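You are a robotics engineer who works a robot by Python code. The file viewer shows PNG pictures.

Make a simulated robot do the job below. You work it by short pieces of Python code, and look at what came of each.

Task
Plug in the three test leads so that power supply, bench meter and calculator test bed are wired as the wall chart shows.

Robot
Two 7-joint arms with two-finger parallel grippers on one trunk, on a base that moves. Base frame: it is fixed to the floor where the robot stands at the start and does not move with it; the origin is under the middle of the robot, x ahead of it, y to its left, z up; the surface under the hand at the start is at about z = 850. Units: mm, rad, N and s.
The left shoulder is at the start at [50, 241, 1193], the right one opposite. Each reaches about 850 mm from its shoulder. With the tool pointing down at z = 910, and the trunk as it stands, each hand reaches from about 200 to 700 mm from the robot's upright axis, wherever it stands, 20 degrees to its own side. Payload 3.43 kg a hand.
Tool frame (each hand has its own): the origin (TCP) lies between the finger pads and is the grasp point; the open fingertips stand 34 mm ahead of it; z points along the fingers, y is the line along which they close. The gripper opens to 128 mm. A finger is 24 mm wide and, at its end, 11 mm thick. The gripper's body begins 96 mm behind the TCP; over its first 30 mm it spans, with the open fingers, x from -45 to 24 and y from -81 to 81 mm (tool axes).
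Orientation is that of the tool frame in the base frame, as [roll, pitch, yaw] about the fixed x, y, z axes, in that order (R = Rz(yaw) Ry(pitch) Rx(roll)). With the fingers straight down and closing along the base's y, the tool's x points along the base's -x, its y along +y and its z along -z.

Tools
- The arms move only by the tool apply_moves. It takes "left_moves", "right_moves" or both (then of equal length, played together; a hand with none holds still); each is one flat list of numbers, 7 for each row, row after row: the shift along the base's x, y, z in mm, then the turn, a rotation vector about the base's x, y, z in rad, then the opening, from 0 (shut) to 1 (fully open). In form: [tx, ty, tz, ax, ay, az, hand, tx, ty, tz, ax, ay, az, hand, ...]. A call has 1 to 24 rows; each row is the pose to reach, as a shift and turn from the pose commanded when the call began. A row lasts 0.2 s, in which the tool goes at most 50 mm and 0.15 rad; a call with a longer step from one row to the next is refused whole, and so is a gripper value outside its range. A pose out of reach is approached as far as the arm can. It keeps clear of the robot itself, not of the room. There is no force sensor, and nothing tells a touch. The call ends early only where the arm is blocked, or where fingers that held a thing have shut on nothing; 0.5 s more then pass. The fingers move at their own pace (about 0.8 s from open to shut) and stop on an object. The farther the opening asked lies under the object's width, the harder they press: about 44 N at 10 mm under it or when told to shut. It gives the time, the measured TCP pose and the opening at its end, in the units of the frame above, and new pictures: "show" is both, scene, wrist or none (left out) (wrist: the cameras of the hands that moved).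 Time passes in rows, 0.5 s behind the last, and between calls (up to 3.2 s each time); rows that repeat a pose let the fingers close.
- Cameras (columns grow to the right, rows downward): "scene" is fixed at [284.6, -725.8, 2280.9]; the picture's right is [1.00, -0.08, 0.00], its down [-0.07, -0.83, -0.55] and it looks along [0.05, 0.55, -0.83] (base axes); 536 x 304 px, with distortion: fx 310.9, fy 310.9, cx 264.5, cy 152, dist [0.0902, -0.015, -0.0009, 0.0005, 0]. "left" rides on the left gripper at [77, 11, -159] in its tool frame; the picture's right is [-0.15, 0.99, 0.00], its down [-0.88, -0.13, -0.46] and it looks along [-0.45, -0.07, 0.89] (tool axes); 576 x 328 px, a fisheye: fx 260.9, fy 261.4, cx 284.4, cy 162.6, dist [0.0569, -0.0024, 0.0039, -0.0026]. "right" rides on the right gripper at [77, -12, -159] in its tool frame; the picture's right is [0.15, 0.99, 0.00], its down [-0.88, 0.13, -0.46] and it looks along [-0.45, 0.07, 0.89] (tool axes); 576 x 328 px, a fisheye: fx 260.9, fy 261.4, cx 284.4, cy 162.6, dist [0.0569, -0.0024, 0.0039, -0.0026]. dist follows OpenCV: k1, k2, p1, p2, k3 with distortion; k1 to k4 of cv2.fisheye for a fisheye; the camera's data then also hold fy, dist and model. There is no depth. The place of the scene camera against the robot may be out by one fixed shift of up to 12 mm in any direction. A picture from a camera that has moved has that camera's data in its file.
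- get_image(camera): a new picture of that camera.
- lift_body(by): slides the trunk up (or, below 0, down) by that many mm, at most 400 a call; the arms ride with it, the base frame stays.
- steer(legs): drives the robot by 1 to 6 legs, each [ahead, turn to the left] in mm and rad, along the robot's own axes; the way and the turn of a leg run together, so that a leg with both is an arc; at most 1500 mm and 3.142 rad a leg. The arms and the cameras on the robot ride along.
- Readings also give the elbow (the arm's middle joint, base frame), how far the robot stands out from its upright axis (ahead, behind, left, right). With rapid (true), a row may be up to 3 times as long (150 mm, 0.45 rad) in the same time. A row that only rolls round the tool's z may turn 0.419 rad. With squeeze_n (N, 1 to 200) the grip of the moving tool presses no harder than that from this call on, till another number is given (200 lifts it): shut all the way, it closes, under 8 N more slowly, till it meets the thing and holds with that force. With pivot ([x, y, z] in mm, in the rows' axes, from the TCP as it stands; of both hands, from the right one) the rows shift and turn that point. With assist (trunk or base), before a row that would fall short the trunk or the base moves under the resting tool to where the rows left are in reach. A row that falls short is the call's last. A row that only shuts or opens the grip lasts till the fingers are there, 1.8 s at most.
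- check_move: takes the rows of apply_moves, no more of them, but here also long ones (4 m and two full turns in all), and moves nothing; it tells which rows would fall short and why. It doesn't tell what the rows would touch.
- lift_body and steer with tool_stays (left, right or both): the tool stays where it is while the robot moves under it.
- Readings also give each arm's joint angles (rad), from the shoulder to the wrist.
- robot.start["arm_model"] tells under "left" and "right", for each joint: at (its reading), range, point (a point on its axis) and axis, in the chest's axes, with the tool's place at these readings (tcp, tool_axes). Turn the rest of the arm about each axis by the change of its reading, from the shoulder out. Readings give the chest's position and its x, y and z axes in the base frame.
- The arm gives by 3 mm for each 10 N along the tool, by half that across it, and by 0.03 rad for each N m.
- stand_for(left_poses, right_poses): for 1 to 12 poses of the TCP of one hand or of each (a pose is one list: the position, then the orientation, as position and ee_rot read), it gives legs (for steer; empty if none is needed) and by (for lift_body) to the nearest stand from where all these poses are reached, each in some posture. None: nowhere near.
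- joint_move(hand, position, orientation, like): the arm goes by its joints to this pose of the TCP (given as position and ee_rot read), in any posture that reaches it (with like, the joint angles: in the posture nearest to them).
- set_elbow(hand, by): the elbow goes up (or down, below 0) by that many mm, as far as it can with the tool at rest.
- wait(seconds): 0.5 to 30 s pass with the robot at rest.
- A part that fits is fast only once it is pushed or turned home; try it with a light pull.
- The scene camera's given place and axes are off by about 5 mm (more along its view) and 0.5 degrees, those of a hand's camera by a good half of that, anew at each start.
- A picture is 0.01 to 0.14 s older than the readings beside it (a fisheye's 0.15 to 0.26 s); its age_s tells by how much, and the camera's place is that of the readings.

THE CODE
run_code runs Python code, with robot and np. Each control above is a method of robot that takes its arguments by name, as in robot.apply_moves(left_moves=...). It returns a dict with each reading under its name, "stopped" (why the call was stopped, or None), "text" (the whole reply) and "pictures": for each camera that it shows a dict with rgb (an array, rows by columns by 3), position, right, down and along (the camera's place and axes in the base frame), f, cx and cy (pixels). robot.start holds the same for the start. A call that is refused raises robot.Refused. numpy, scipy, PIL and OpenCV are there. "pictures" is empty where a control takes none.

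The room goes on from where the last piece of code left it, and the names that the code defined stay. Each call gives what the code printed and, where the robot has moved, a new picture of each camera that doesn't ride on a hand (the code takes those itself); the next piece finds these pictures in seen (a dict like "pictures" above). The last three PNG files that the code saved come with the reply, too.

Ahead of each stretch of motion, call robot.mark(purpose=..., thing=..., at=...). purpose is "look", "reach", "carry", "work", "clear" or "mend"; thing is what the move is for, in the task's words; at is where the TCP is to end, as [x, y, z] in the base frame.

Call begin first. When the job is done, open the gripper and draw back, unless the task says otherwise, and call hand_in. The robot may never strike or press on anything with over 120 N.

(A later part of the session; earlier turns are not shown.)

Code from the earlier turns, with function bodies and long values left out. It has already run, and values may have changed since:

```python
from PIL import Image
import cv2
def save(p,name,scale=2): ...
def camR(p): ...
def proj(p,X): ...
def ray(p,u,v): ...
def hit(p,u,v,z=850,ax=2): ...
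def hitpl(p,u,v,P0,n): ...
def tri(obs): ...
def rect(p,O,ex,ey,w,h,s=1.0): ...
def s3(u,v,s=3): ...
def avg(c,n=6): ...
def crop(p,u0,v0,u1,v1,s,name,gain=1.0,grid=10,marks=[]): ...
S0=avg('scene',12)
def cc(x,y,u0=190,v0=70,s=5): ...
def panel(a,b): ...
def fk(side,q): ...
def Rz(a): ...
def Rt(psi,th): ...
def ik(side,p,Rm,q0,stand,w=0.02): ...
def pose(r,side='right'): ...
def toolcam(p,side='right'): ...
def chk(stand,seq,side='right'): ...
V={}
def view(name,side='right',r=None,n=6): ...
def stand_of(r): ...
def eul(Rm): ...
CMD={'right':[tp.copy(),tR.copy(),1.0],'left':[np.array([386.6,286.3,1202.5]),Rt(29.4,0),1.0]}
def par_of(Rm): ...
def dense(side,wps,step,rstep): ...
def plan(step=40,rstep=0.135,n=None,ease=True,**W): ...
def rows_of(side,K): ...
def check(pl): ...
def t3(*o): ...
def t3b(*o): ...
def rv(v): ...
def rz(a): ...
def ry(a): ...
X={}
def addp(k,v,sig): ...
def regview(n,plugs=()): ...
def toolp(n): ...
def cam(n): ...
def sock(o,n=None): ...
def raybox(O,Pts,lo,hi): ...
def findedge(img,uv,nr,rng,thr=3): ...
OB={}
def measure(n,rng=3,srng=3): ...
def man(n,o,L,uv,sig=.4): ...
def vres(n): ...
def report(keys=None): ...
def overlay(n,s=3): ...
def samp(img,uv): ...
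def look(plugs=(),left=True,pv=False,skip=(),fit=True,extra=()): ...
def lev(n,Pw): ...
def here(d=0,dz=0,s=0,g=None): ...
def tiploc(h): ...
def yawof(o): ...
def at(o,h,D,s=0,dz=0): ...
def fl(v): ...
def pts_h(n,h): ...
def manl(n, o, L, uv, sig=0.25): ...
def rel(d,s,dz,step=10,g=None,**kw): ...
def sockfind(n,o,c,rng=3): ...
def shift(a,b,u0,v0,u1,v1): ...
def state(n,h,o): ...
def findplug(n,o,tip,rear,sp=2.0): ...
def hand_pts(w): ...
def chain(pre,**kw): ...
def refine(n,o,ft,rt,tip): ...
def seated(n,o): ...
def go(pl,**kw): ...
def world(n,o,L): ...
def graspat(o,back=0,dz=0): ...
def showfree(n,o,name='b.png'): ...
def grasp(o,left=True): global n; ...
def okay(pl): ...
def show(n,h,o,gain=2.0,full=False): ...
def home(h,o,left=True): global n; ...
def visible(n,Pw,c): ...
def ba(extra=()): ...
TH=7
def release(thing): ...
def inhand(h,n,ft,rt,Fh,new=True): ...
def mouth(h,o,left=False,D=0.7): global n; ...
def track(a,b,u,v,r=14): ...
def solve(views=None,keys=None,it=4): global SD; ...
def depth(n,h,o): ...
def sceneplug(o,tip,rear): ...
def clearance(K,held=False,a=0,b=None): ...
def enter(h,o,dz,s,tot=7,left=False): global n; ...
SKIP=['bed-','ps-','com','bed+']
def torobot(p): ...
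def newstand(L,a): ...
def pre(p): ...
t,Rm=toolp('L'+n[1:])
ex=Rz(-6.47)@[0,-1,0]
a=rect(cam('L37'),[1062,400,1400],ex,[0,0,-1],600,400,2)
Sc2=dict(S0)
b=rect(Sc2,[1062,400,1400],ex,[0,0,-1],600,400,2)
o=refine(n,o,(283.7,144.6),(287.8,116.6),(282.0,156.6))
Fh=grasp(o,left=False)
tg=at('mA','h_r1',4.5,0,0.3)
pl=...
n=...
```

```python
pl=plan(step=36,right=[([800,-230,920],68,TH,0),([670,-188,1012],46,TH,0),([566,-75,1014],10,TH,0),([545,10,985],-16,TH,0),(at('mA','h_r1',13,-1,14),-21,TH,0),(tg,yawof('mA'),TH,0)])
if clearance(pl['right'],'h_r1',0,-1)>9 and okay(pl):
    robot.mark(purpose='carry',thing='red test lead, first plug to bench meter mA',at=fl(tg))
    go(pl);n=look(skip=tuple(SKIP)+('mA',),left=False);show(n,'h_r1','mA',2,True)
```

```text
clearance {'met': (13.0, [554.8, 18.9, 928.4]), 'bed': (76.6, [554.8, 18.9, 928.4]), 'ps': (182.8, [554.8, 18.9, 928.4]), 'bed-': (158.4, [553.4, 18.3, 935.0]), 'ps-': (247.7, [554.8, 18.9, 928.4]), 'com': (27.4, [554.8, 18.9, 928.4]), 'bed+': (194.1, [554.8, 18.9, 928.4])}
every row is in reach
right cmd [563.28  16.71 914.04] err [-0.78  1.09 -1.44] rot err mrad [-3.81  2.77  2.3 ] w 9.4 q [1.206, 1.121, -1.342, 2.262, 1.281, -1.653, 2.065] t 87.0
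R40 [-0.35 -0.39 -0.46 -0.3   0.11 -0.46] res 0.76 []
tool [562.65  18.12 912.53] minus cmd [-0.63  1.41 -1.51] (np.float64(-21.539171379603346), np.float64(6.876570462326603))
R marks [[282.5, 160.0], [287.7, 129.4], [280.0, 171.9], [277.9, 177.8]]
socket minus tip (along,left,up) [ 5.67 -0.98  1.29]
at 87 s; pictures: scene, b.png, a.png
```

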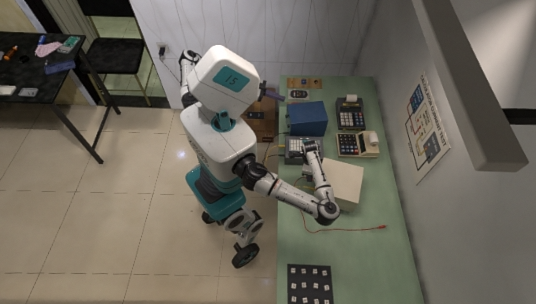

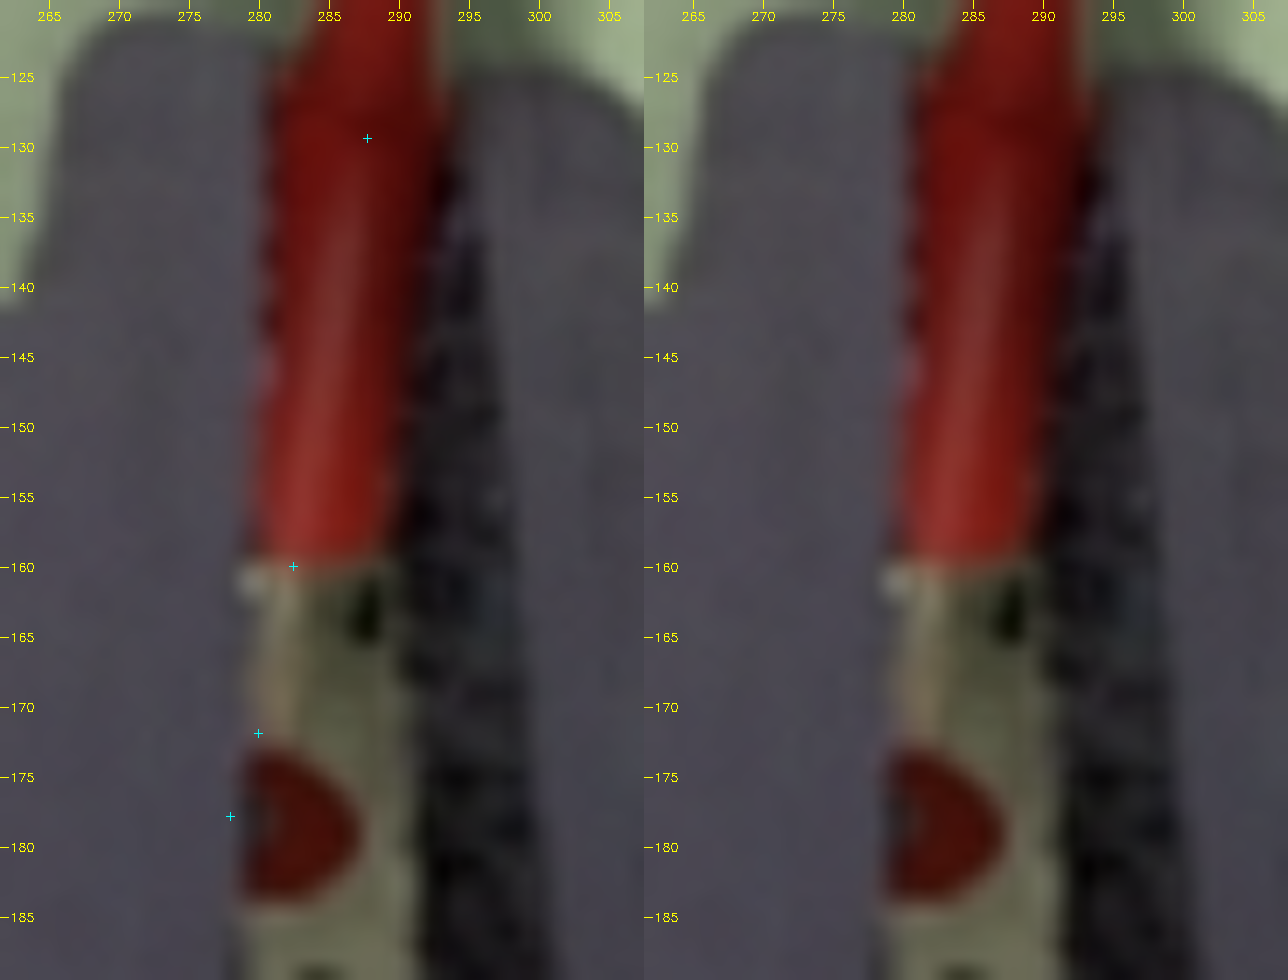

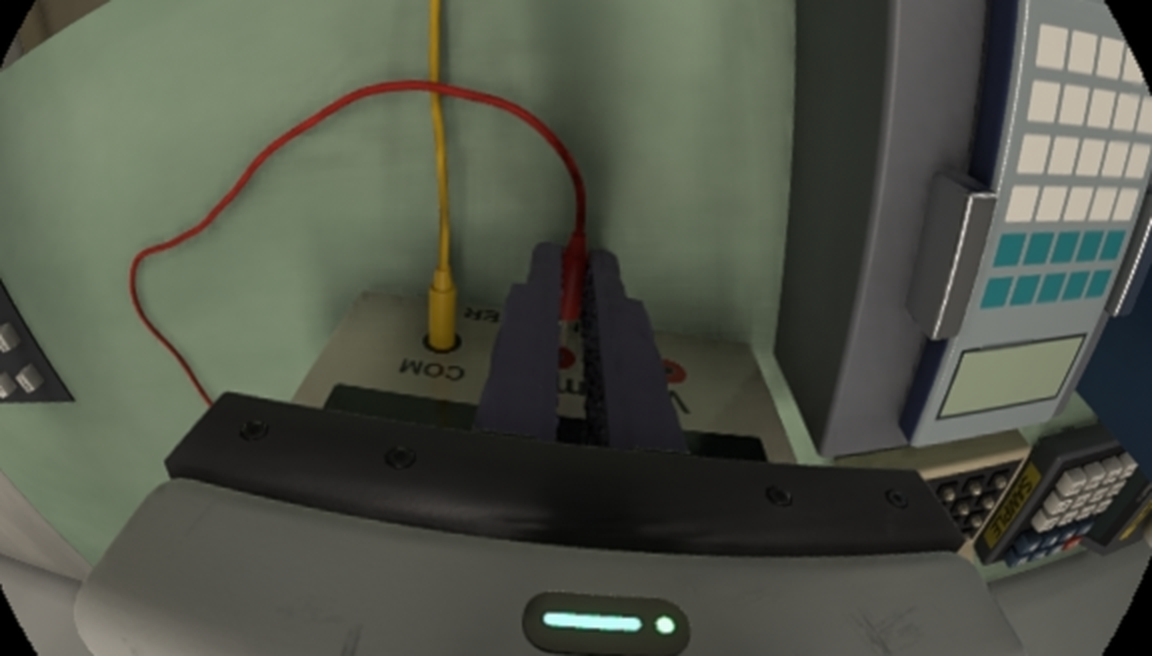

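```python
man(n,'mA',[0,0,0],(277.7,178.1),.2);solve([n],['v_'+n]);depth(n,'h_r1','mA')
LM=[]
def landmark(n,o,uv):
    Pw=hitpl(cam(n),*uv,sock(o),Rz(yawof(o))[:,0]);LM.append((n,o,Rz(yawof(o)).T@(Pw-sock(o))))
landmark(n,'com',(216,184.5))
def uselm(n):
    for n0_,o,L in LM:
        yy,zz=np.meshgrid(np.arange(-17,17,.25),np.arange(-7,7,.25));G=(np.stack([0*yy,yy,zz],-1)+L).reshape(-1,3)
        y2,z2=np.meshgrid(np.arange(-22,22,.25),np.arange(-12,12,.25));G2=(np.stack([0*y2,y2,z2],-1)+L).reshape(-1,3)
        A=samp(V[n0_]['rgb'],proj(cam(n0_),world(n0_,o,G)).reshape(yy.shape+(2,))).mean(2).astype(np.float32)
        B=samp(V[n]['rgb'],proj(cam(n),world(n,o,G2)).reshape(y2.shape+(2,))).mean(2).astype(np.float32)
        _,mx,_,loc=cv2.minMaxLoc(cv2.matchTemplate(B,A,cv2.TM_CCOEFF_NORMED));dl=(np.array(loc)-20)/4;print('  landmark',round(mx,2),dl)
        if mx>.75: man(n,o,L,proj(cam(n),world(n,o,(L+[0,dl[0],dl[1]])[None]))[0],.15)
    solve([n],['v_'+n])
_look=look
def look(**k):
    n=_look(**k)
    if LM: uselm(n)
    return n
robot.mark(purpose='work',thing='red test lead, plug into bench meter mA',at=fl(at('mA','h_r1',-16)))
mouth('h_r1','mA')
```

```text
depth -5.76 side -1.08 up 1.48 lag 1.19 / 0.92 tilt 6.88
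[ 5.76 -1.08  1.48]
right cmd [567.58  13.84 915.52] err [-0.08  0.06 -0.72] rot err mrad [-3.81  2.77  2.3 ] w 9.4 q [1.21, 1.134, -1.335, 2.253, 1.29, -1.651, 2.044] t 87.6
R41 [-1.65  1.06 -0.5  -0.23  0.24  0.03] res 0.31 []
tool [565.59  14.79 914.39] minus cmd [-1.99  0.94 -1.13] (np.float64(-21.54857425084319), np.float64(6.851876179239668))
  landmark 0.96 [0.  1.5]
R marks [[282.5, 160.0], [287.7, 129.4], [280.0, 171.9], [280.7, 174.0]]
socket minus tip (along,left,up) [2.07 0.89 0.13]
at 88 s; pictures: scene, b.png
```

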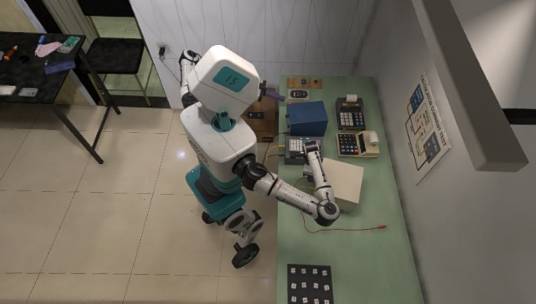

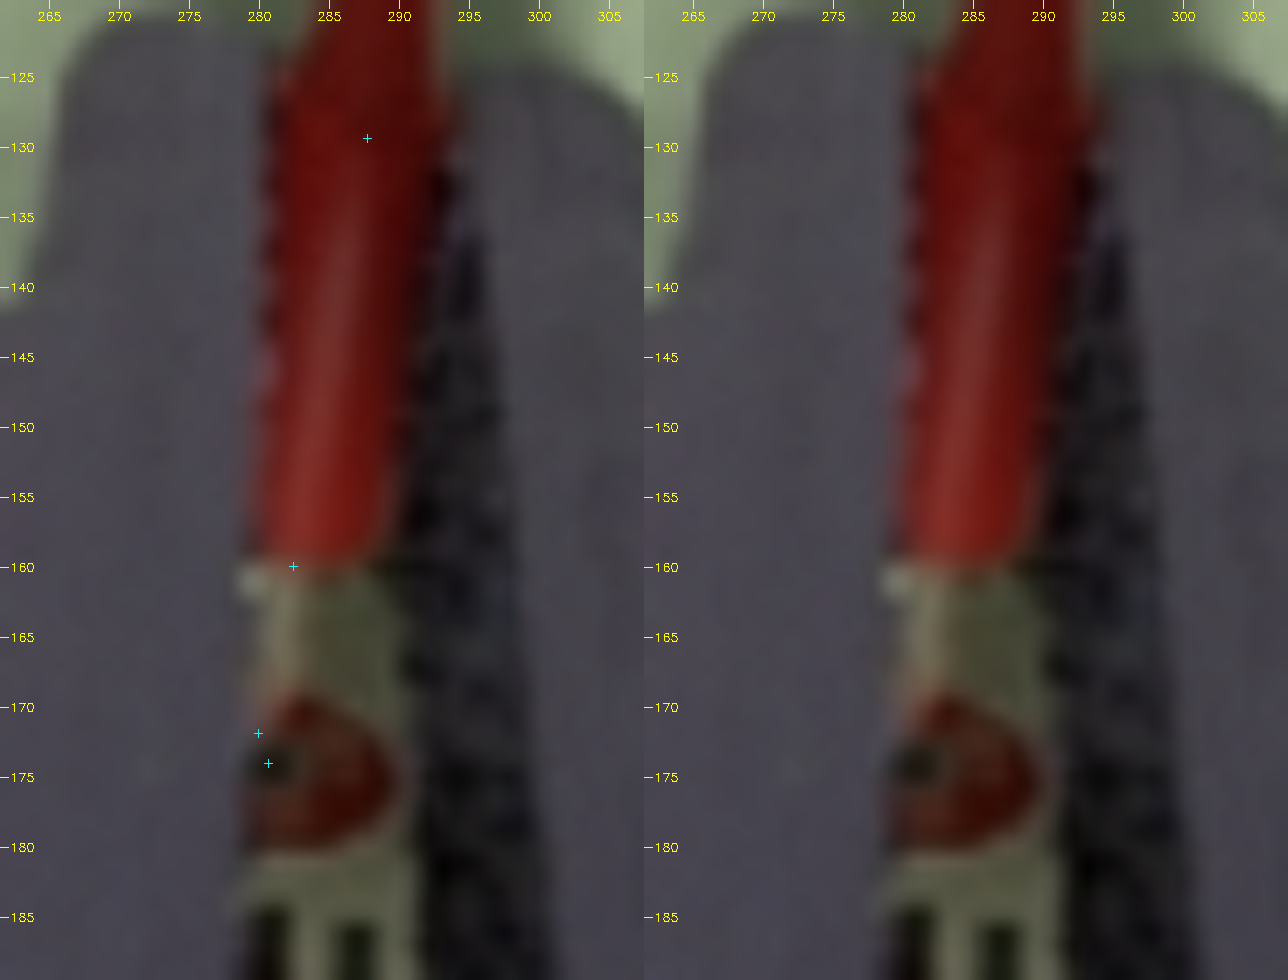

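```python
def enter(h,o,dz,s,tot=7,left=False,first=.05):
    global n
    n1=n;go({'right':np.array([here(tot*x,dz,s) for x in np.linspace(first,1,4)])})
    n=look(skip=tuple(SKIP)+(o,),left=left);d,lag=depth(n,h,o)
    def front(k):
        I=V[k]['rgb'][140:170,284:287].mean(1);r=(I[:,0]-I[:,1])/(I.sum(1)+10);return np.round(r[14:26],2)
    def rear(k):
        I=V[k]['rgb'][105:135,278:300];r=((I[...,0]-I[...,1])/(I.sum(2)+10)>.15).sum(1);return r
    print(rear(n1),rear(n),sep='\n');show(n,h,o,2)
    return d>3.5 and lag<3.6 and abs(rear(n1).sum()-rear(n).sum())<14
if enter('h_r1','mA',0,.9,7.8): d,lag=home('h_r1','mA',left=False)
Sc=avg('scene');crop(Sc,340,200,400,250,16,'c.png',1.4,5);
```

```text
right cmd [575.16  11.8  915.52] err [-1.26  0.7  -1.22] rot err mrad [ 0.79 11.7   1.44] w 9.4 q [1.208, 1.145, -1.33, 2.232, 1.3, -1.641, 2.011] t 88.8
R42 [-2.1   0.9  -0.75 -0.28  0.2   0.46] res 0.31 []
tool [571.53  13.35 914.31] minus cmd [-3.63  1.54 -1.2 ] (np.float64(-21.527998419060992), np.float64(6.350724003237476))
  landmark 0.96 [0.   0.75]
  depth 3.91 side 0.10 up 0.17 lag 4.11 / 1.66 tilt 6.35
[ 4  4  5  5  5  5  5  5  5  5  5  6  7  7  8  8  8  9  9 10 11 13 14 14
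 14 13 13 13 13 13]
[ 3  3  4  4  4  4  4  4  4  4  5  5  7  7  8  8  9  9  9 10 11 13 14 14
 14 13 13 13 13 13]
R marks [[282.5, 160.0], [287.7, 129.4], [280.0, 171.9], [280.7, 168.3]]
socket minus tip (along,left,up) [-3.91  0.1   0.17]
  depth 3.91 side 0.10 up 0.17 lag 4.11 / 1.66 tilt 6.35
right cmd [589.66   6.06 915.52] err [-5.76  2.64 -1.42] rot err mrad [ 3.52 21.37  3.35] w 9.4 q [1.208, 1.164, -1.323, 2.199, 1.312, -1.625, 1.958] t 90.0
R43 [-1.12 -0.09  0.46  0.47 -0.17 -0.35] res 0.4 []
tool [582.65   8.69 914.72] minus cmd [-7.01  2.64 -0.8 ] (np.float64(-21.399173909140035), np.float64(5.801765916177899))
  landmark 0.92 [0.  1.5]
  depth 15.48 side 0.18 up 0.44 lag 7.84 / 6.48 tilt 5.80
in-hand [-0.25  0.21]
right cmd [581.12   9.44 915.52] err [ 2.08 -0.34 -1.42] rot err mrad [-2.88  2.41 -1.58] w 9.4 q [1.204, 1.155, -1.326, 2.215, 1.29, -1.637, 1.988] t 90.7
R44 [-0.34 -0.36  0.22  0.36 -0.16 -0.2 ] res 0.54 []
tool [582.94   9.01 914.64] minus cmd [ 1.82 -0.43 -0.88] (np.float64(-21.6811725482372), np.float64(6.899004148660469))
  landmark 0.94 [0.   0.75]
  depth 16.39 side -0.03 up -0.51 lag -1.67 / -2.03 tilt 6.90
in-hand [-0.01 -0.03]
R marks [[282.5, 160.0], [287.7, 129.4], [280.0, 171.9], [282.6, 155.7]]
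socket minus tip (along,left,up) [-16.39  -0.03  -0.51]
at 91 s; pictures: scene, b.png, c.png
```

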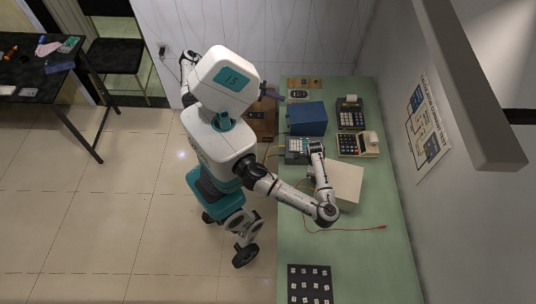

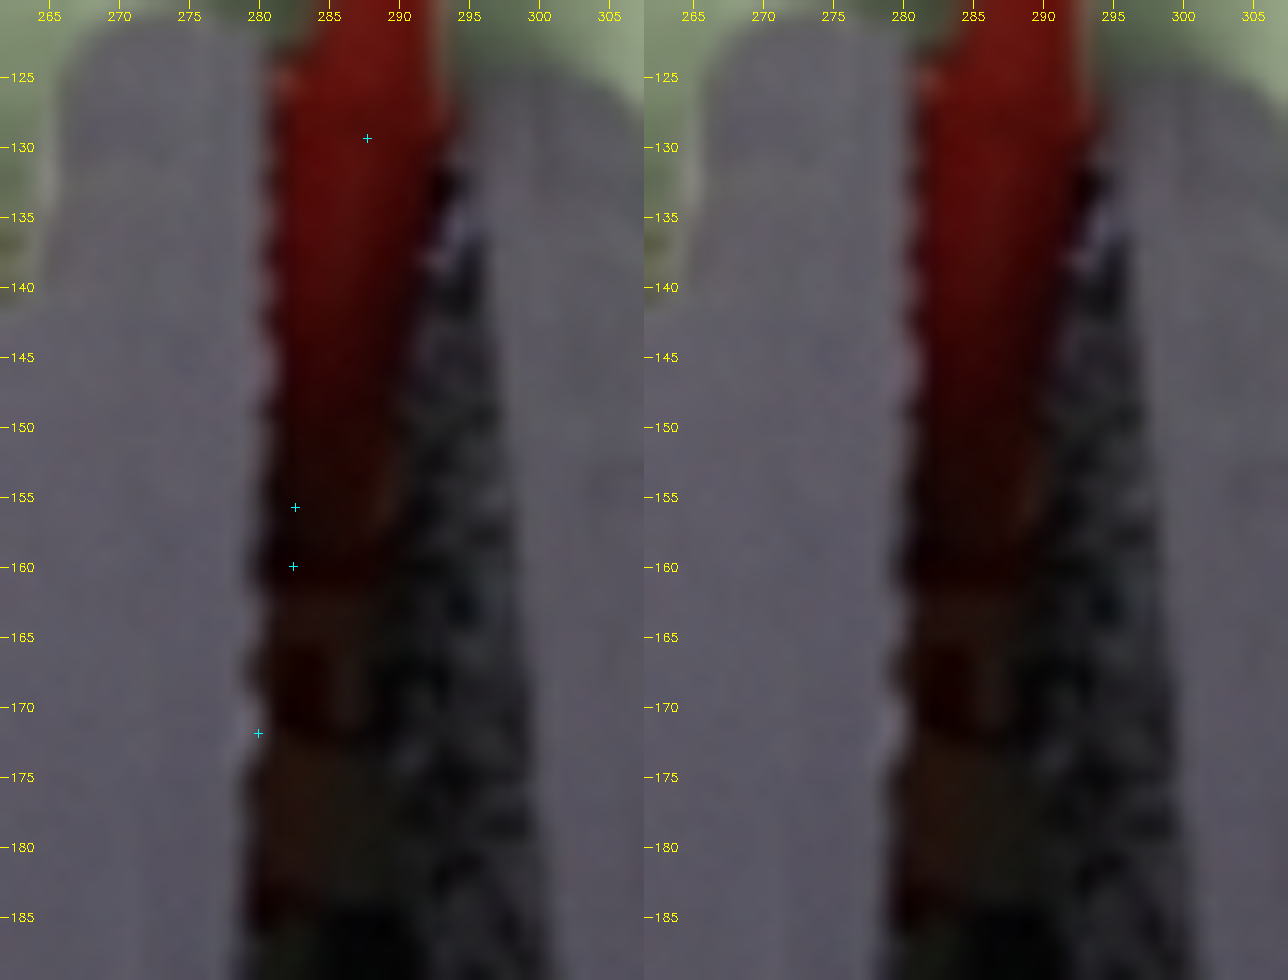

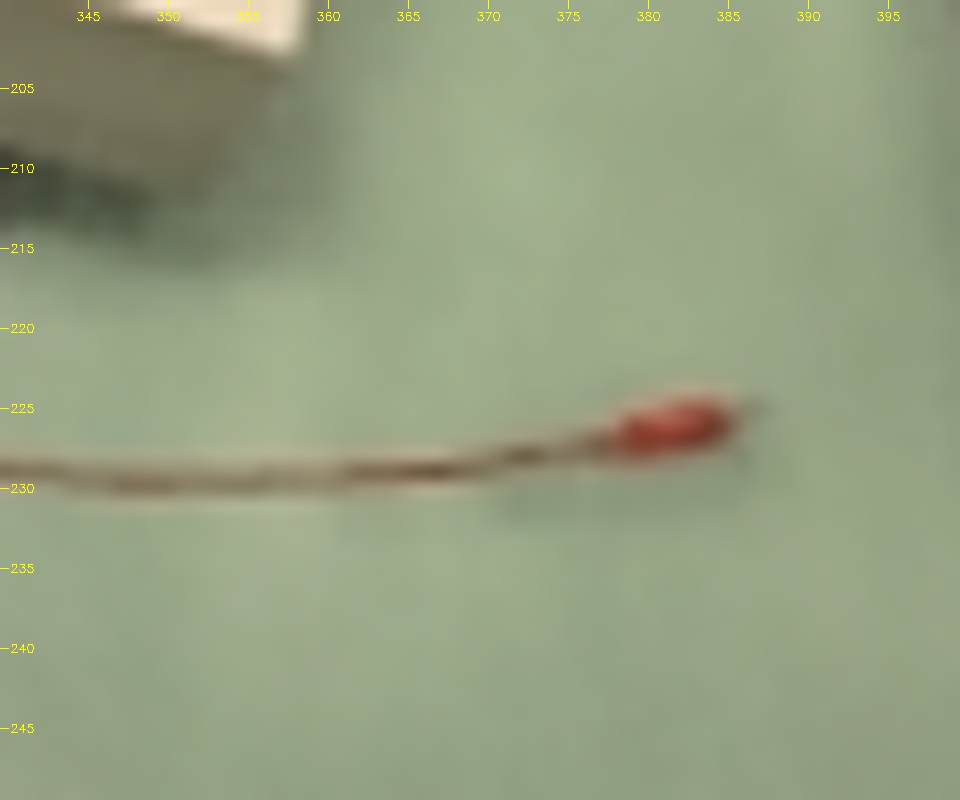

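```python
LM.clear();o='f_r2c';sceneplug(o,(388.2,224.5),(378.8,226.8));SKIP=['bed-','ps-','com','bed+','mA']
TH=11;MG=7.5
CMD['right'][2]=.17
pl=chain([here(-6,12),here(-18,40),here(-20,75)],step=42,ease=False,right=[([585,-12,1018],-17,8,.22),([790,-185,1015],4,TH,.25),(graspat(o,26),X[o][3],TH,.25)])
c=clearance(pl['right'],False,2);CMD['right'][2]=0
if c>9 and okay(pl):
    release('red test lead, first plug')
    robot.mark(purpose='reach',thing='red test lead, second plug',at=fl(graspat(o)))
    go(pl);n=look(skip=tuple(SKIP),left=False);showfree(n,o);save(V[n],'a.png',2)
```

```text
47.108772548869155
[ 885.23 -241.19    0.      9.7     0.  ]
clearance {'met': (17.0, [574.0, 1.8, 1006.5]), 'bed': (74.0, [564.0, 16.2, 962.5]), 'ps': (190.9, [564.4, 16.1, 955.5]), 'bed-': (166.7, [564.4, 16.1, 955.5]), 'ps-': (267.6, [564.4, 16.1, 955.5]), 'com': (37.5, [564.4, 16.1, 955.5]), 'bed+': (210.5, [564.4, 16.1, 955.5]), 'mA': (30.8, [564.4, 16.1, 955.5])}
every row is in reach
right cmd [582.52   8.89 915.52] err [ 0.28  0.11 -0.42] rot err mrad [-3.62  0.55 -1.58] w 21.3 q [1.208, 1.154, -1.325, 2.215, 1.292, -1.641, 1.988] t 91.7
right cmd [ 854.94 -246.37  910.44] err [-0.54  1.37 -1.84] rot err mrad [ 2.85 -1.55  2.71] w 32.3 q [1.157, 1.337, -1.204, 1.087, 1.48, -1.302, 0.141] t 95.1
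R45 [ 0.34 -0.74 -1.09 -0.41  0.16 -0.26] res 0.3 []
tool [ 855.28 -245.33  908.18] minus cmd [ 0.34  1.04 -2.26] (np.float64(9.841760547797053), np.float64(11.092239164014483))
marks [[281.0, 148.9], [285.6, 122.3], [278.9, 159.2]]
at 95 s; pictures: scene, b.png, a.png
```

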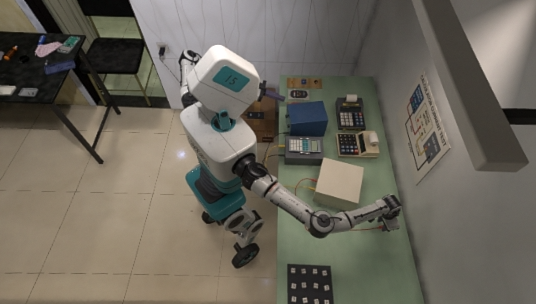

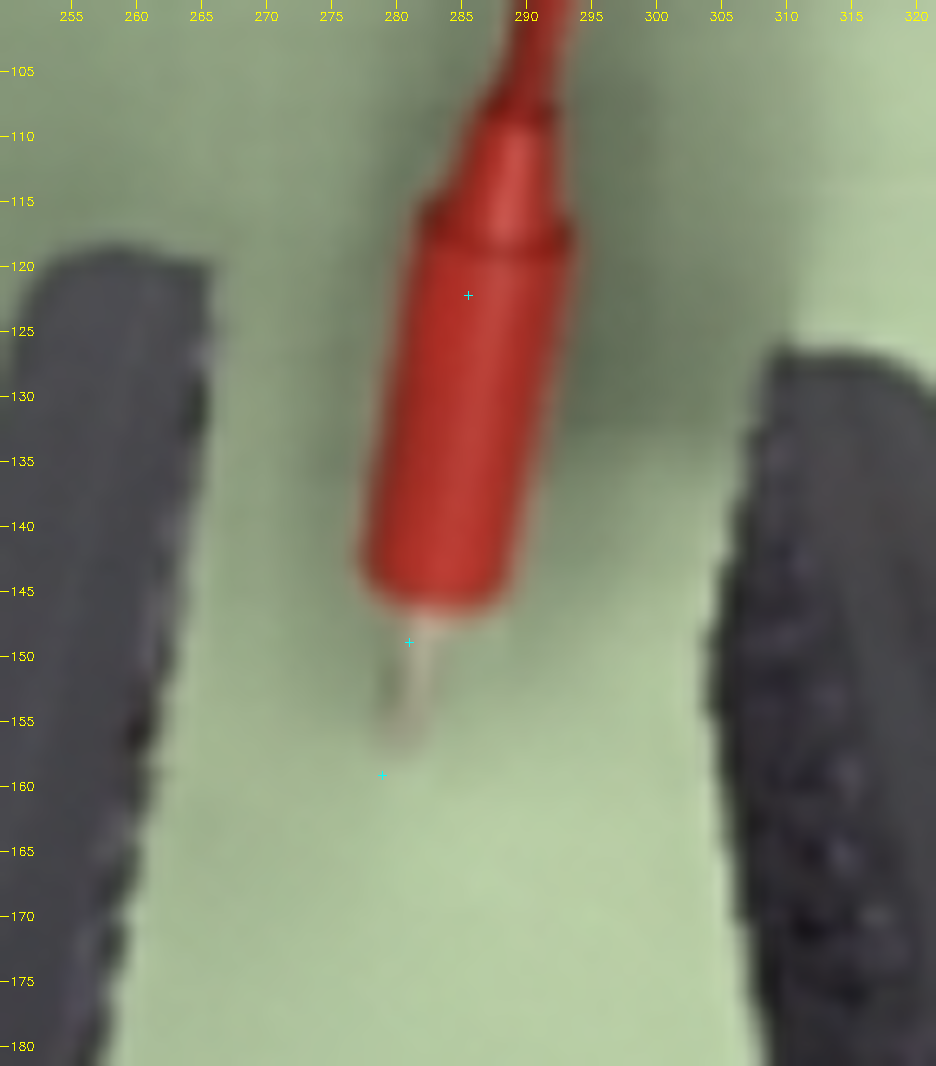

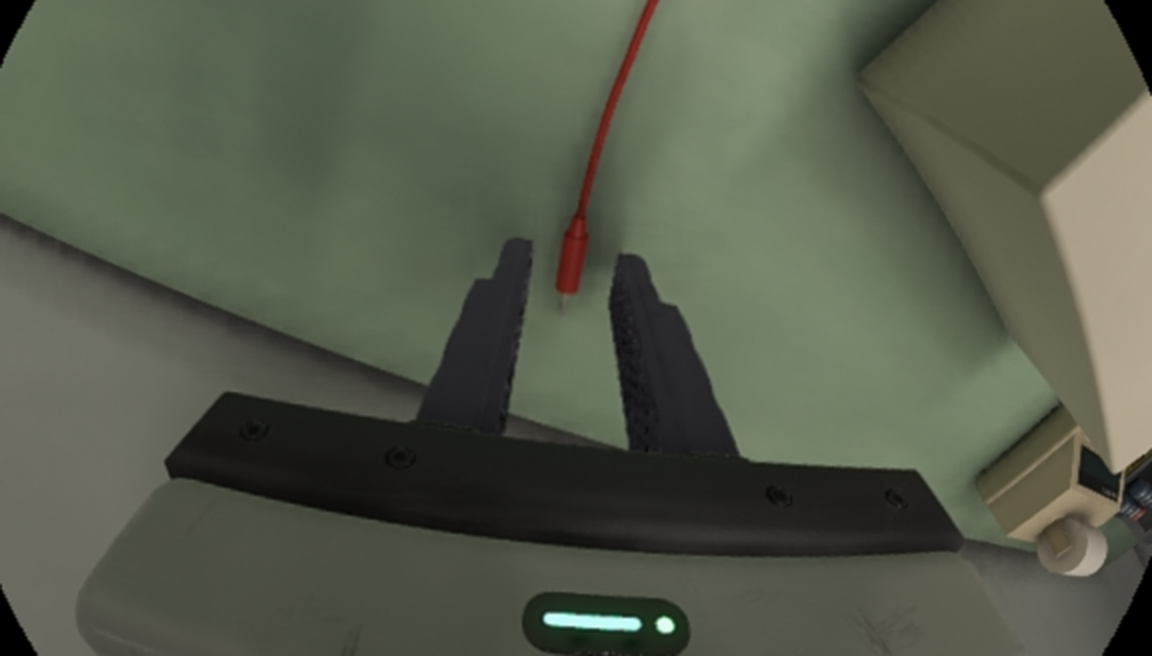

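```python
MG=8.2
o=refine(n,o,(282.4,146.7),(287.6,119.3),(280.0,157.5))
Fh=grasp(o,left=False)
```

```text
f_r2c_R45 [ 882.45 -240.66    0.02    8.87   -0.86] [0.38 0.18 0.3  0.6  1.02]
[ 856.09 -245.36  883.72]
right cmd [ 856.09 -245.36  883.72] err [0.11 0.76 2.28] rot err mrad [ 1.49 -5.86 -4.06] w 9.6 q [1.155, 1.321, -1.283, 1.063, 1.508, -1.229, 0.159] t 96.9
R46 [-0.24 -0.54 -1.02 -0.26  0.06  0.46] res 0.38 []
tool [ 855.54 -244.79  885.38] minus cmd [-0.55  0.57  1.66] (np.float64(8.700384989578547), np.float64(11.293770162841097))
F in hand [ 27.06   0.03 -30.94]
marks [[281.8, 162.1], [286.7, 133.5], [279.5, 172.6]]
at 97 s; pictures: scene, b.png
```

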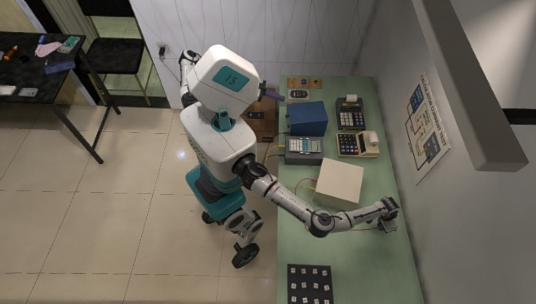

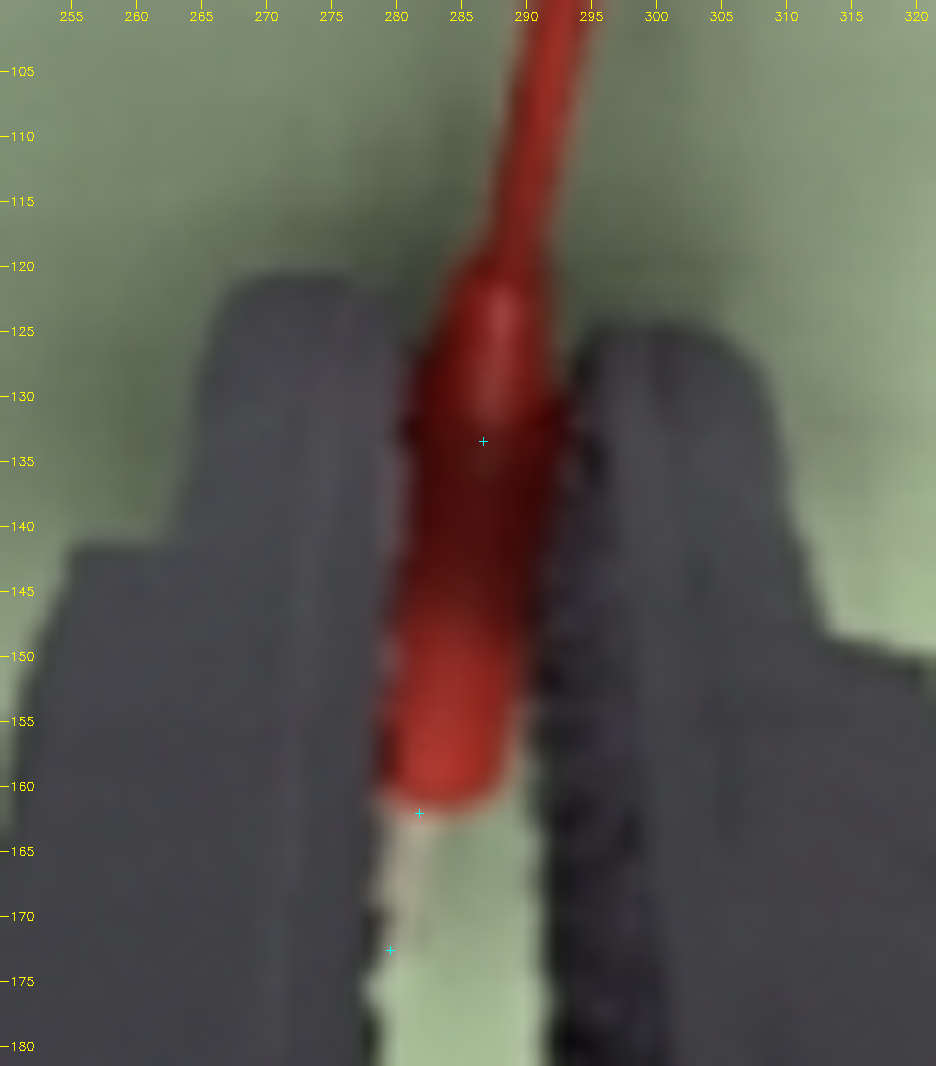

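```python
inhand('h_r2',n,(282.0,162.2),(287.4,133.0),Fh);n0=n
tg=at('ps+','h_r2',5,0,0.3);print(tg)
pl=plan(step=38,right=[([835,-240,925],8,TH,0),([720,-195,1014],6,TH,0),([590,-75,1016],4,TH,0),([455,125,1005],3,TH,0),([412,260,975],3,TH,0),([428,372,945],3,TH,0),(at('ps+','h_r2',12,-3,10),3,TH,0),(tg,yawof('ps+'),TH,0)])
print(len(pl['right']))
if len(pl['right'])>24: 
    pl=plan(step=38,n=24,right=[([835,-240,925],8,TH,0),([720,-195,1014],6,TH,0),([590,-75,1016],4,TH,0),([455,125,1005],3,TH,0),([412,260,975],3,TH,0),([428,372,945],3,TH,0),(at('ps+','h_r2',12,-3,10),3,TH,0),(tg,yawof('ps+'),TH,0)])
print(np.linalg.norm(np.diff(pl['right'][:,:3],axis=0),axis=1).max())
if clearance(pl['right'],'h_r2',0,-1)>9 and okay(pl):
    robot.mark(purpose='carry',thing='red test lead, second plug to power supply plus',at=fl(tg))
    go(pl);n=look(skip=tuple(SKIP)+('ps+',));show(n,'h_r2','ps+',2,True)
```

```text
h_r2 [ 26.37   0.14 -30.35  -0.27  -0.33] [0.4  0.2  0.3  0.53 0.74]
[443.98 393.99 914.76]
26
40.39710914977148
clearance {'met': (20.1, [648.5, -138.0, 1015.5]), 'bed': (20.8, [412.8, 270.0, 972.9]), 'ps': (15.0, [434.1, 386.9, 930.6]), 'bed-': (64.4, [421.4, 208.3, 988.4]), 'ps-': (32.4, [422.4, 347.8, 954.6]), 'com': (88.2, [523.0, 9.4, 1013.5]), 'bed+': (49.6, [412.8, 270.0, 972.9]), 'mA': (89.3, [527.7, 2.9, 1013.8])}
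every row is in reach
right cmd [443.98 393.99 914.76] err [-0.28  3.41  0.94] rot err mrad [-2.44 -2.14  4.48] w 9.6 q [1.497, -0.204, -1.642, 1.178, 1.34, -1.557, 1.915] t 102.1
R47 [ 0.07 -0.27  1.27 -0.62  0.1  -0.46] res 0.45 []
L47 [-0.04 -0.13 -0.27 -0.05 -0.06 -0.52] res 0.27 []
tool [443.42 396.08 916.66] minus cmd [-0.57  2.09  1.9 ] (np.float64(3.0401190785017382), np.float64(11.13832949704118))
L marks [[147.2, 102.3], [122.4, 102.7], [159.0, 96.8], [145.7, 91.0], [146.4, 96.7], [161.2, 95.1]]
R marks [[282.0, 161.9], [287.2, 133.3], [279.6, 172.4], [276.5, 174.9]]
socket minus tip (along,left,up) [ 5.39 -2.18 -2.3 ]
at 103 s; pictures: scene, b.png, c.png, a.png
```

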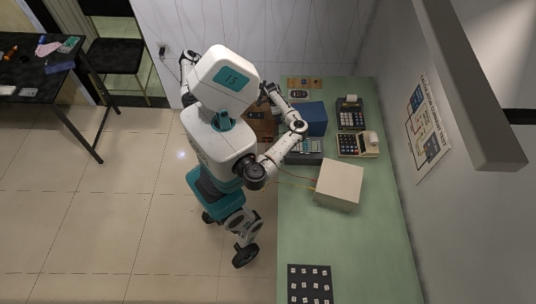

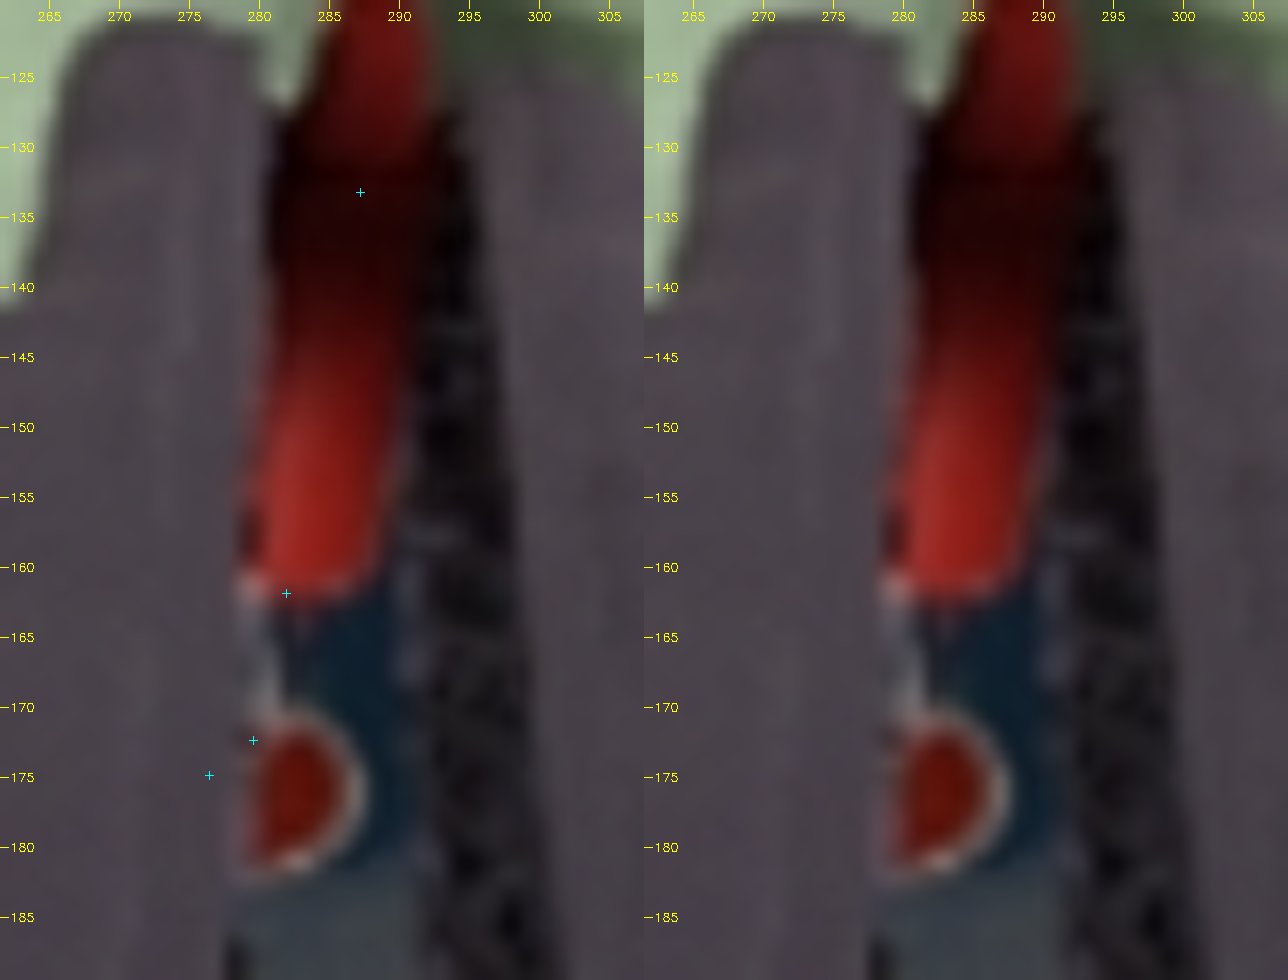

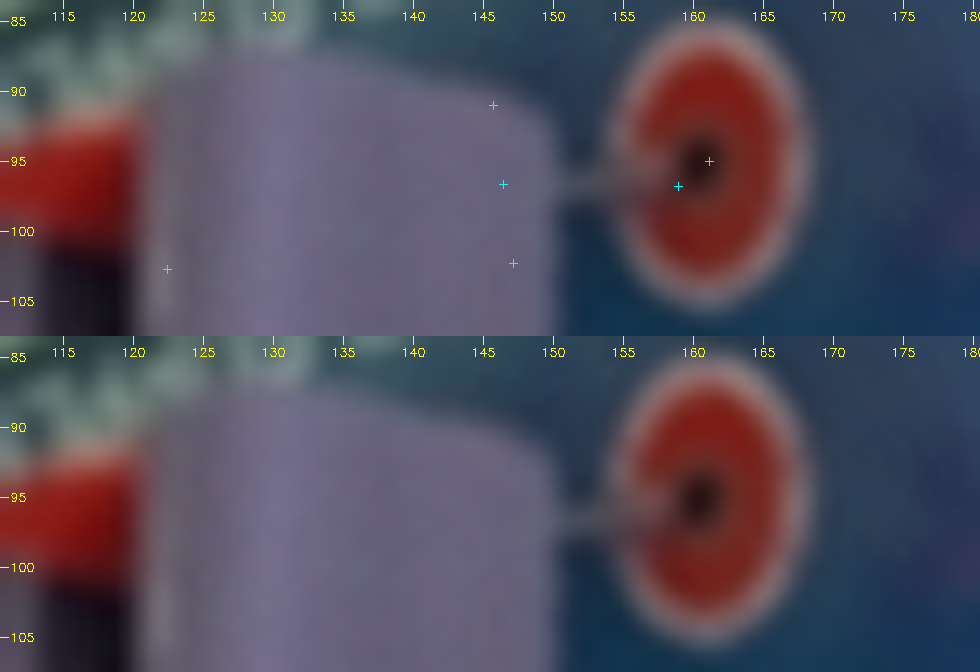

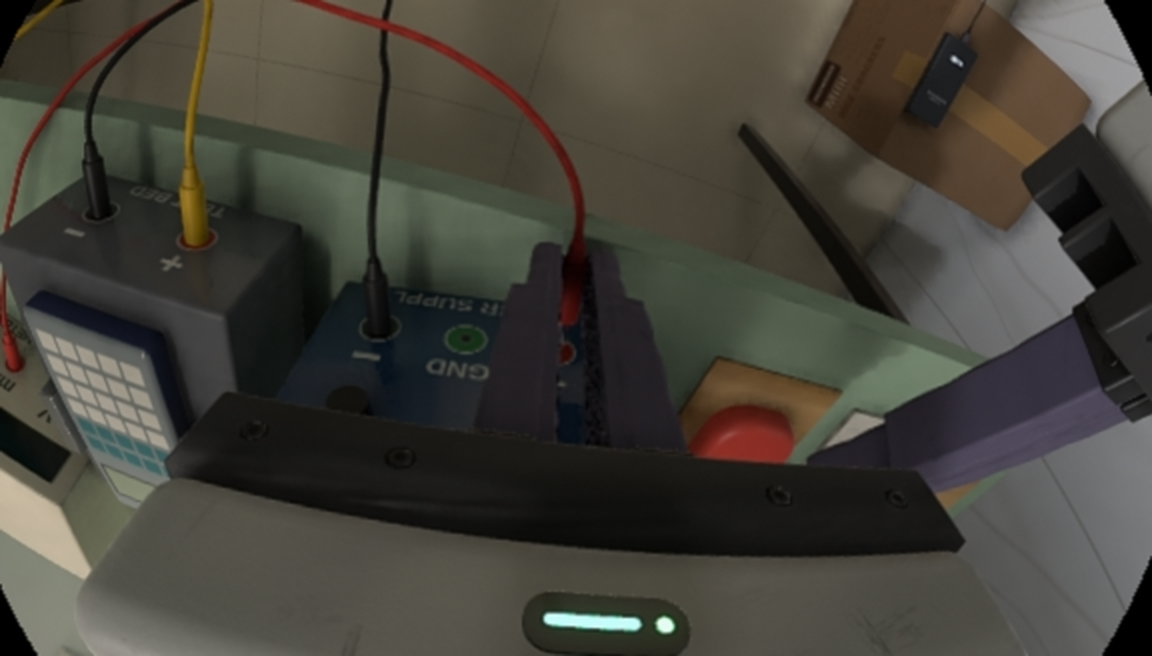

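```python
def usegnd(n):
    if not any(o_[0]=='gnd' for o_ in OB[n]):
        r=sockfind(n,'gnd',cam(n));print('  gnd',r,proj(cam(n),sock('gnd')))
        if r and r[1]<.15: man(n,'gnd',[0,0,0],r[0],.15);solve([n],['v_'+n])
def look(**k):
    n=_look(**k);usegnd(n);return n
usegnd(n)
robot.mark(purpose='work',thing='red test lead, plug into power supply plus',at=fl(at('ps+','h_r2',-16)))
mouth('h_r2','ps+',left=True,D=1.0)
```

```text
gnd (array([232.42, 169.08]), np.float64(0.041835358198302405)) [232.28 168.89]
[ 5.4  -2.05 -2.16]
right cmd [448.48 392.17 912.6 ] err [-0.98  0.93 -1.4 ] rot err mrad [-2.44 -2.14  4.48] w 9.6 q [1.491, -0.187, -1.646, 1.192, 1.335, -1.552, 1.913] t 103.3
R48 [ 0.24  0.02  1.37 -0.52  0.05 -0.66] res 0.46 []
L48 [ 0.12 -0.04 -0.47  0.04 -0.02 -0.47] res 0.28 []
tool [447.41 392.84 913.46] minus cmd [-1.07  0.67  0.86] (np.float64(3.04648134128373), np.float64(11.131181389707319))
  gnd (array([235.39, 168.47]), np.float64(0.051010748075532145)) [235.51 168.48]
L marks [[147.4, 99.7], [123.2, 99.9], [159.0, 94.4], [146.0, 88.6], [146.7, 94.1], [161.1, 95.0]]
R marks [[282.0, 161.9], [287.2, 133.3], [279.6, 172.4], [280.6, 174.6]]
socket minus tip (along,left,up) [1.59 1.14 0.88]
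at 103 s; pictures: scene, b.png, c.png
```

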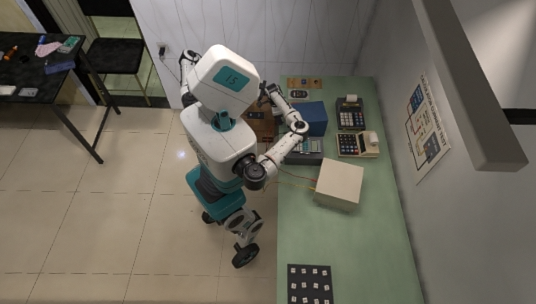

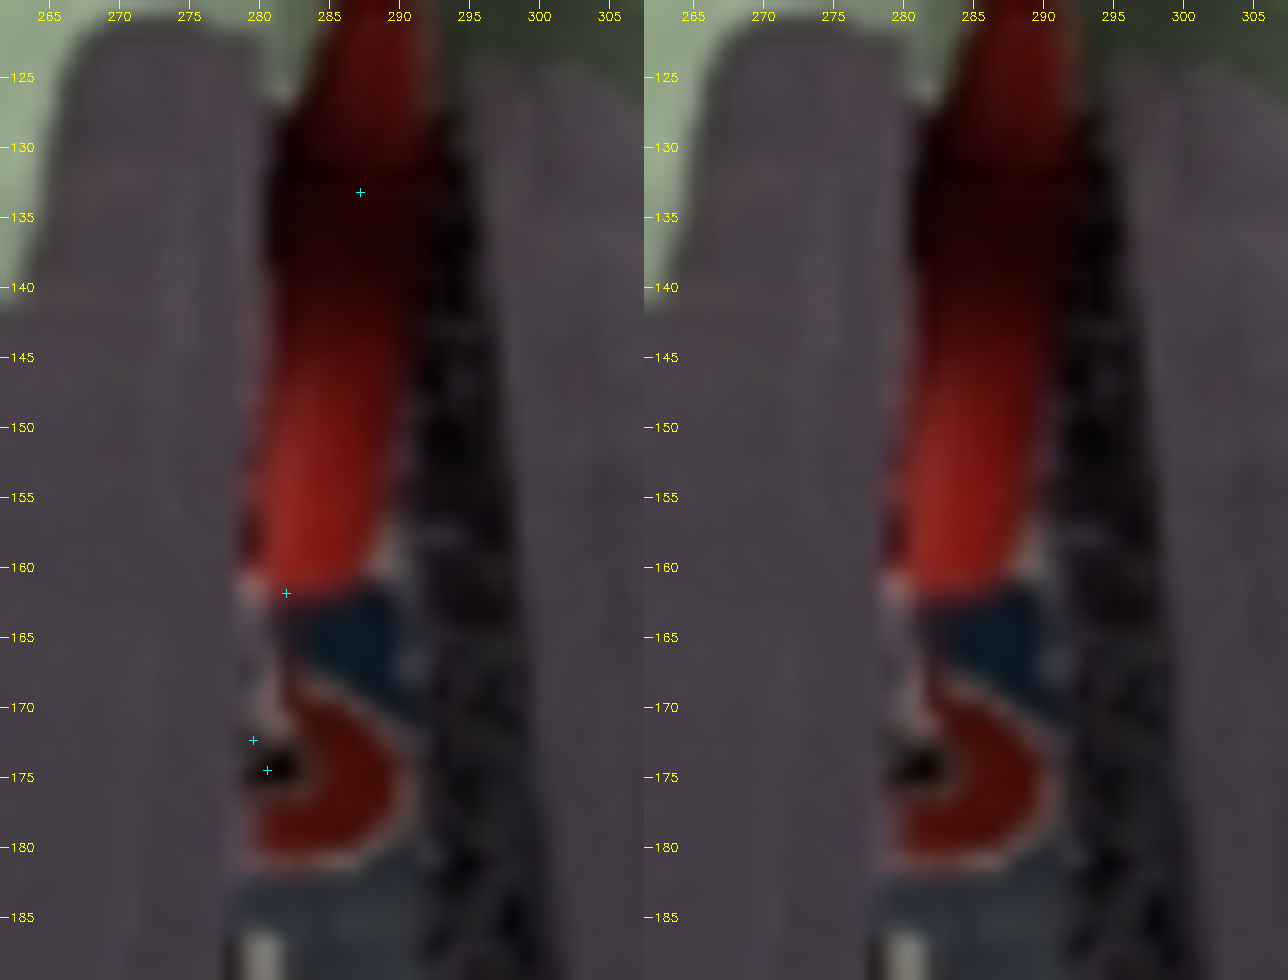

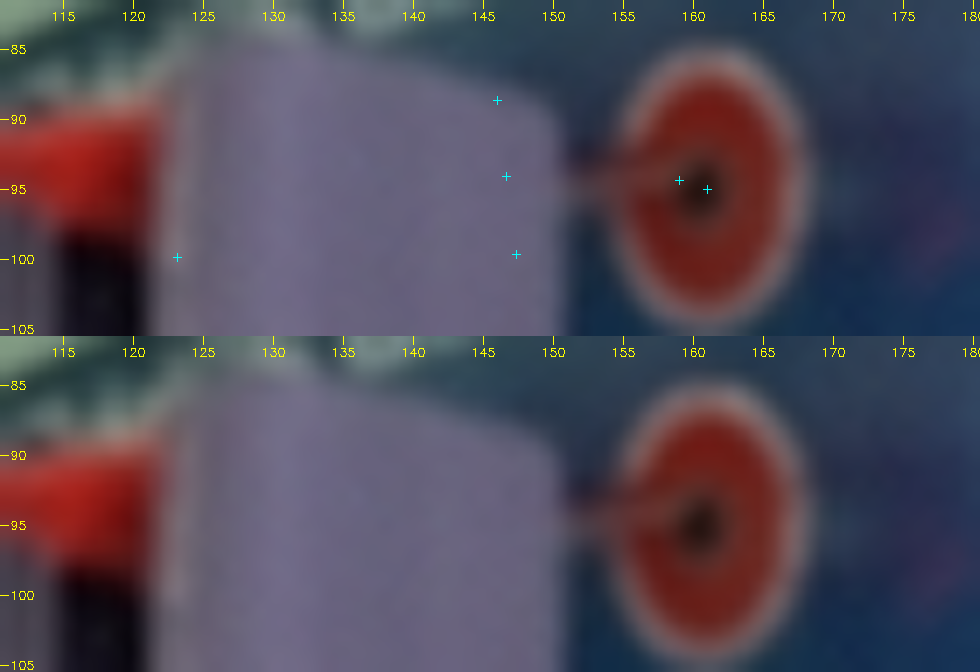

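```python
if enter('h_r2','ps+',.9,1.0,7.4,first=0): d,lag=home('h_r2','ps+')
```

```text
right cmd [455.83 393.53 913.5 ] err [-1.63  1.57  0.5 ] rot err mrad [-0.48 -2.04  4.86] w 9.6 q [1.492, -0.183, -1.642, 1.175, 1.335, -1.55, 1.892] t 104.5
R49 [-0.98 -0.28  0.46 -0.32  0.24 -0.63] res 0.43 []
tool [452.89 394.42 914.51] minus cmd [-2.93  0.89  1.01] (np.float64(3.049999742341685), np.float64(11.07908083443448))
  gnd (array([234.36, 163.05]), np.float64(0.047704154673782355)) [234.37 162.7 ]
  depth 3.89 side -0.06 up 0.13 lag 2.96 / 1.89 tilt 11.08
[ 5  5  5  5  4  4  4  4  4  4  4  4  4  4  5  6  6  8  8  8  9  9 10 11
 12 12 13 13 14 13]
[ 4  4  4  4  4  5  5  5  5  4  4  5  5  5  5  6  7  8  8  8  9  9  9 10
 12 11 12 12 13 13]
R marks [[282.0, 161.9], [287.2, 133.3], [279.6, 172.4], [280.1, 169.1]]
socket minus tip (along,left,up) [-3.89 -0.06  0.13]
  depth 3.89 side -0.06 up 0.13 lag 2.96 / 1.89 tilt 11.08
right cmd [471.61 394.32 913.5 ] err [-6.71  1.38 -0.1 ] rot err mrad [-0.89  8.95  8.9 ] w 9.6 q [1.491, -0.175, -1.634, 1.143, 1.342, -1.545, 1.848] t 105.6
R50 [-1.99 -0.99 -0.5  -0.16  0.47 -0.36] res 0.52 ['gnd']
L50 [-0.5   0.04 -0.43  0.09  0.01 -0.84] res 0.26 []
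tool [462.81 394.76 913.46] minus cmd [-8.8   0.44 -0.04] (np.float64(3.258498550020648), np.float64(10.535205858575136))
  depth 13.59 side -0.11 up 1.34 lag 8.77 / 6.73 tilt 10.54
in-hand [-0.15 -0.01]
L marks [[160.5, 98.5], [138.3, 98.8], [171.1, 93.4], [159.1, 88.0], [159.8, 93.2], [161.6, 94.6]]
R marks [[282.0, 161.9], [287.2, 133.3], [279.6, 172.4], [281.6, 161.2]]
socket minus tip (along,left,up) [-13.59  -0.11   1.34]
at 106 s; pictures: scene, b.png, c.png
```

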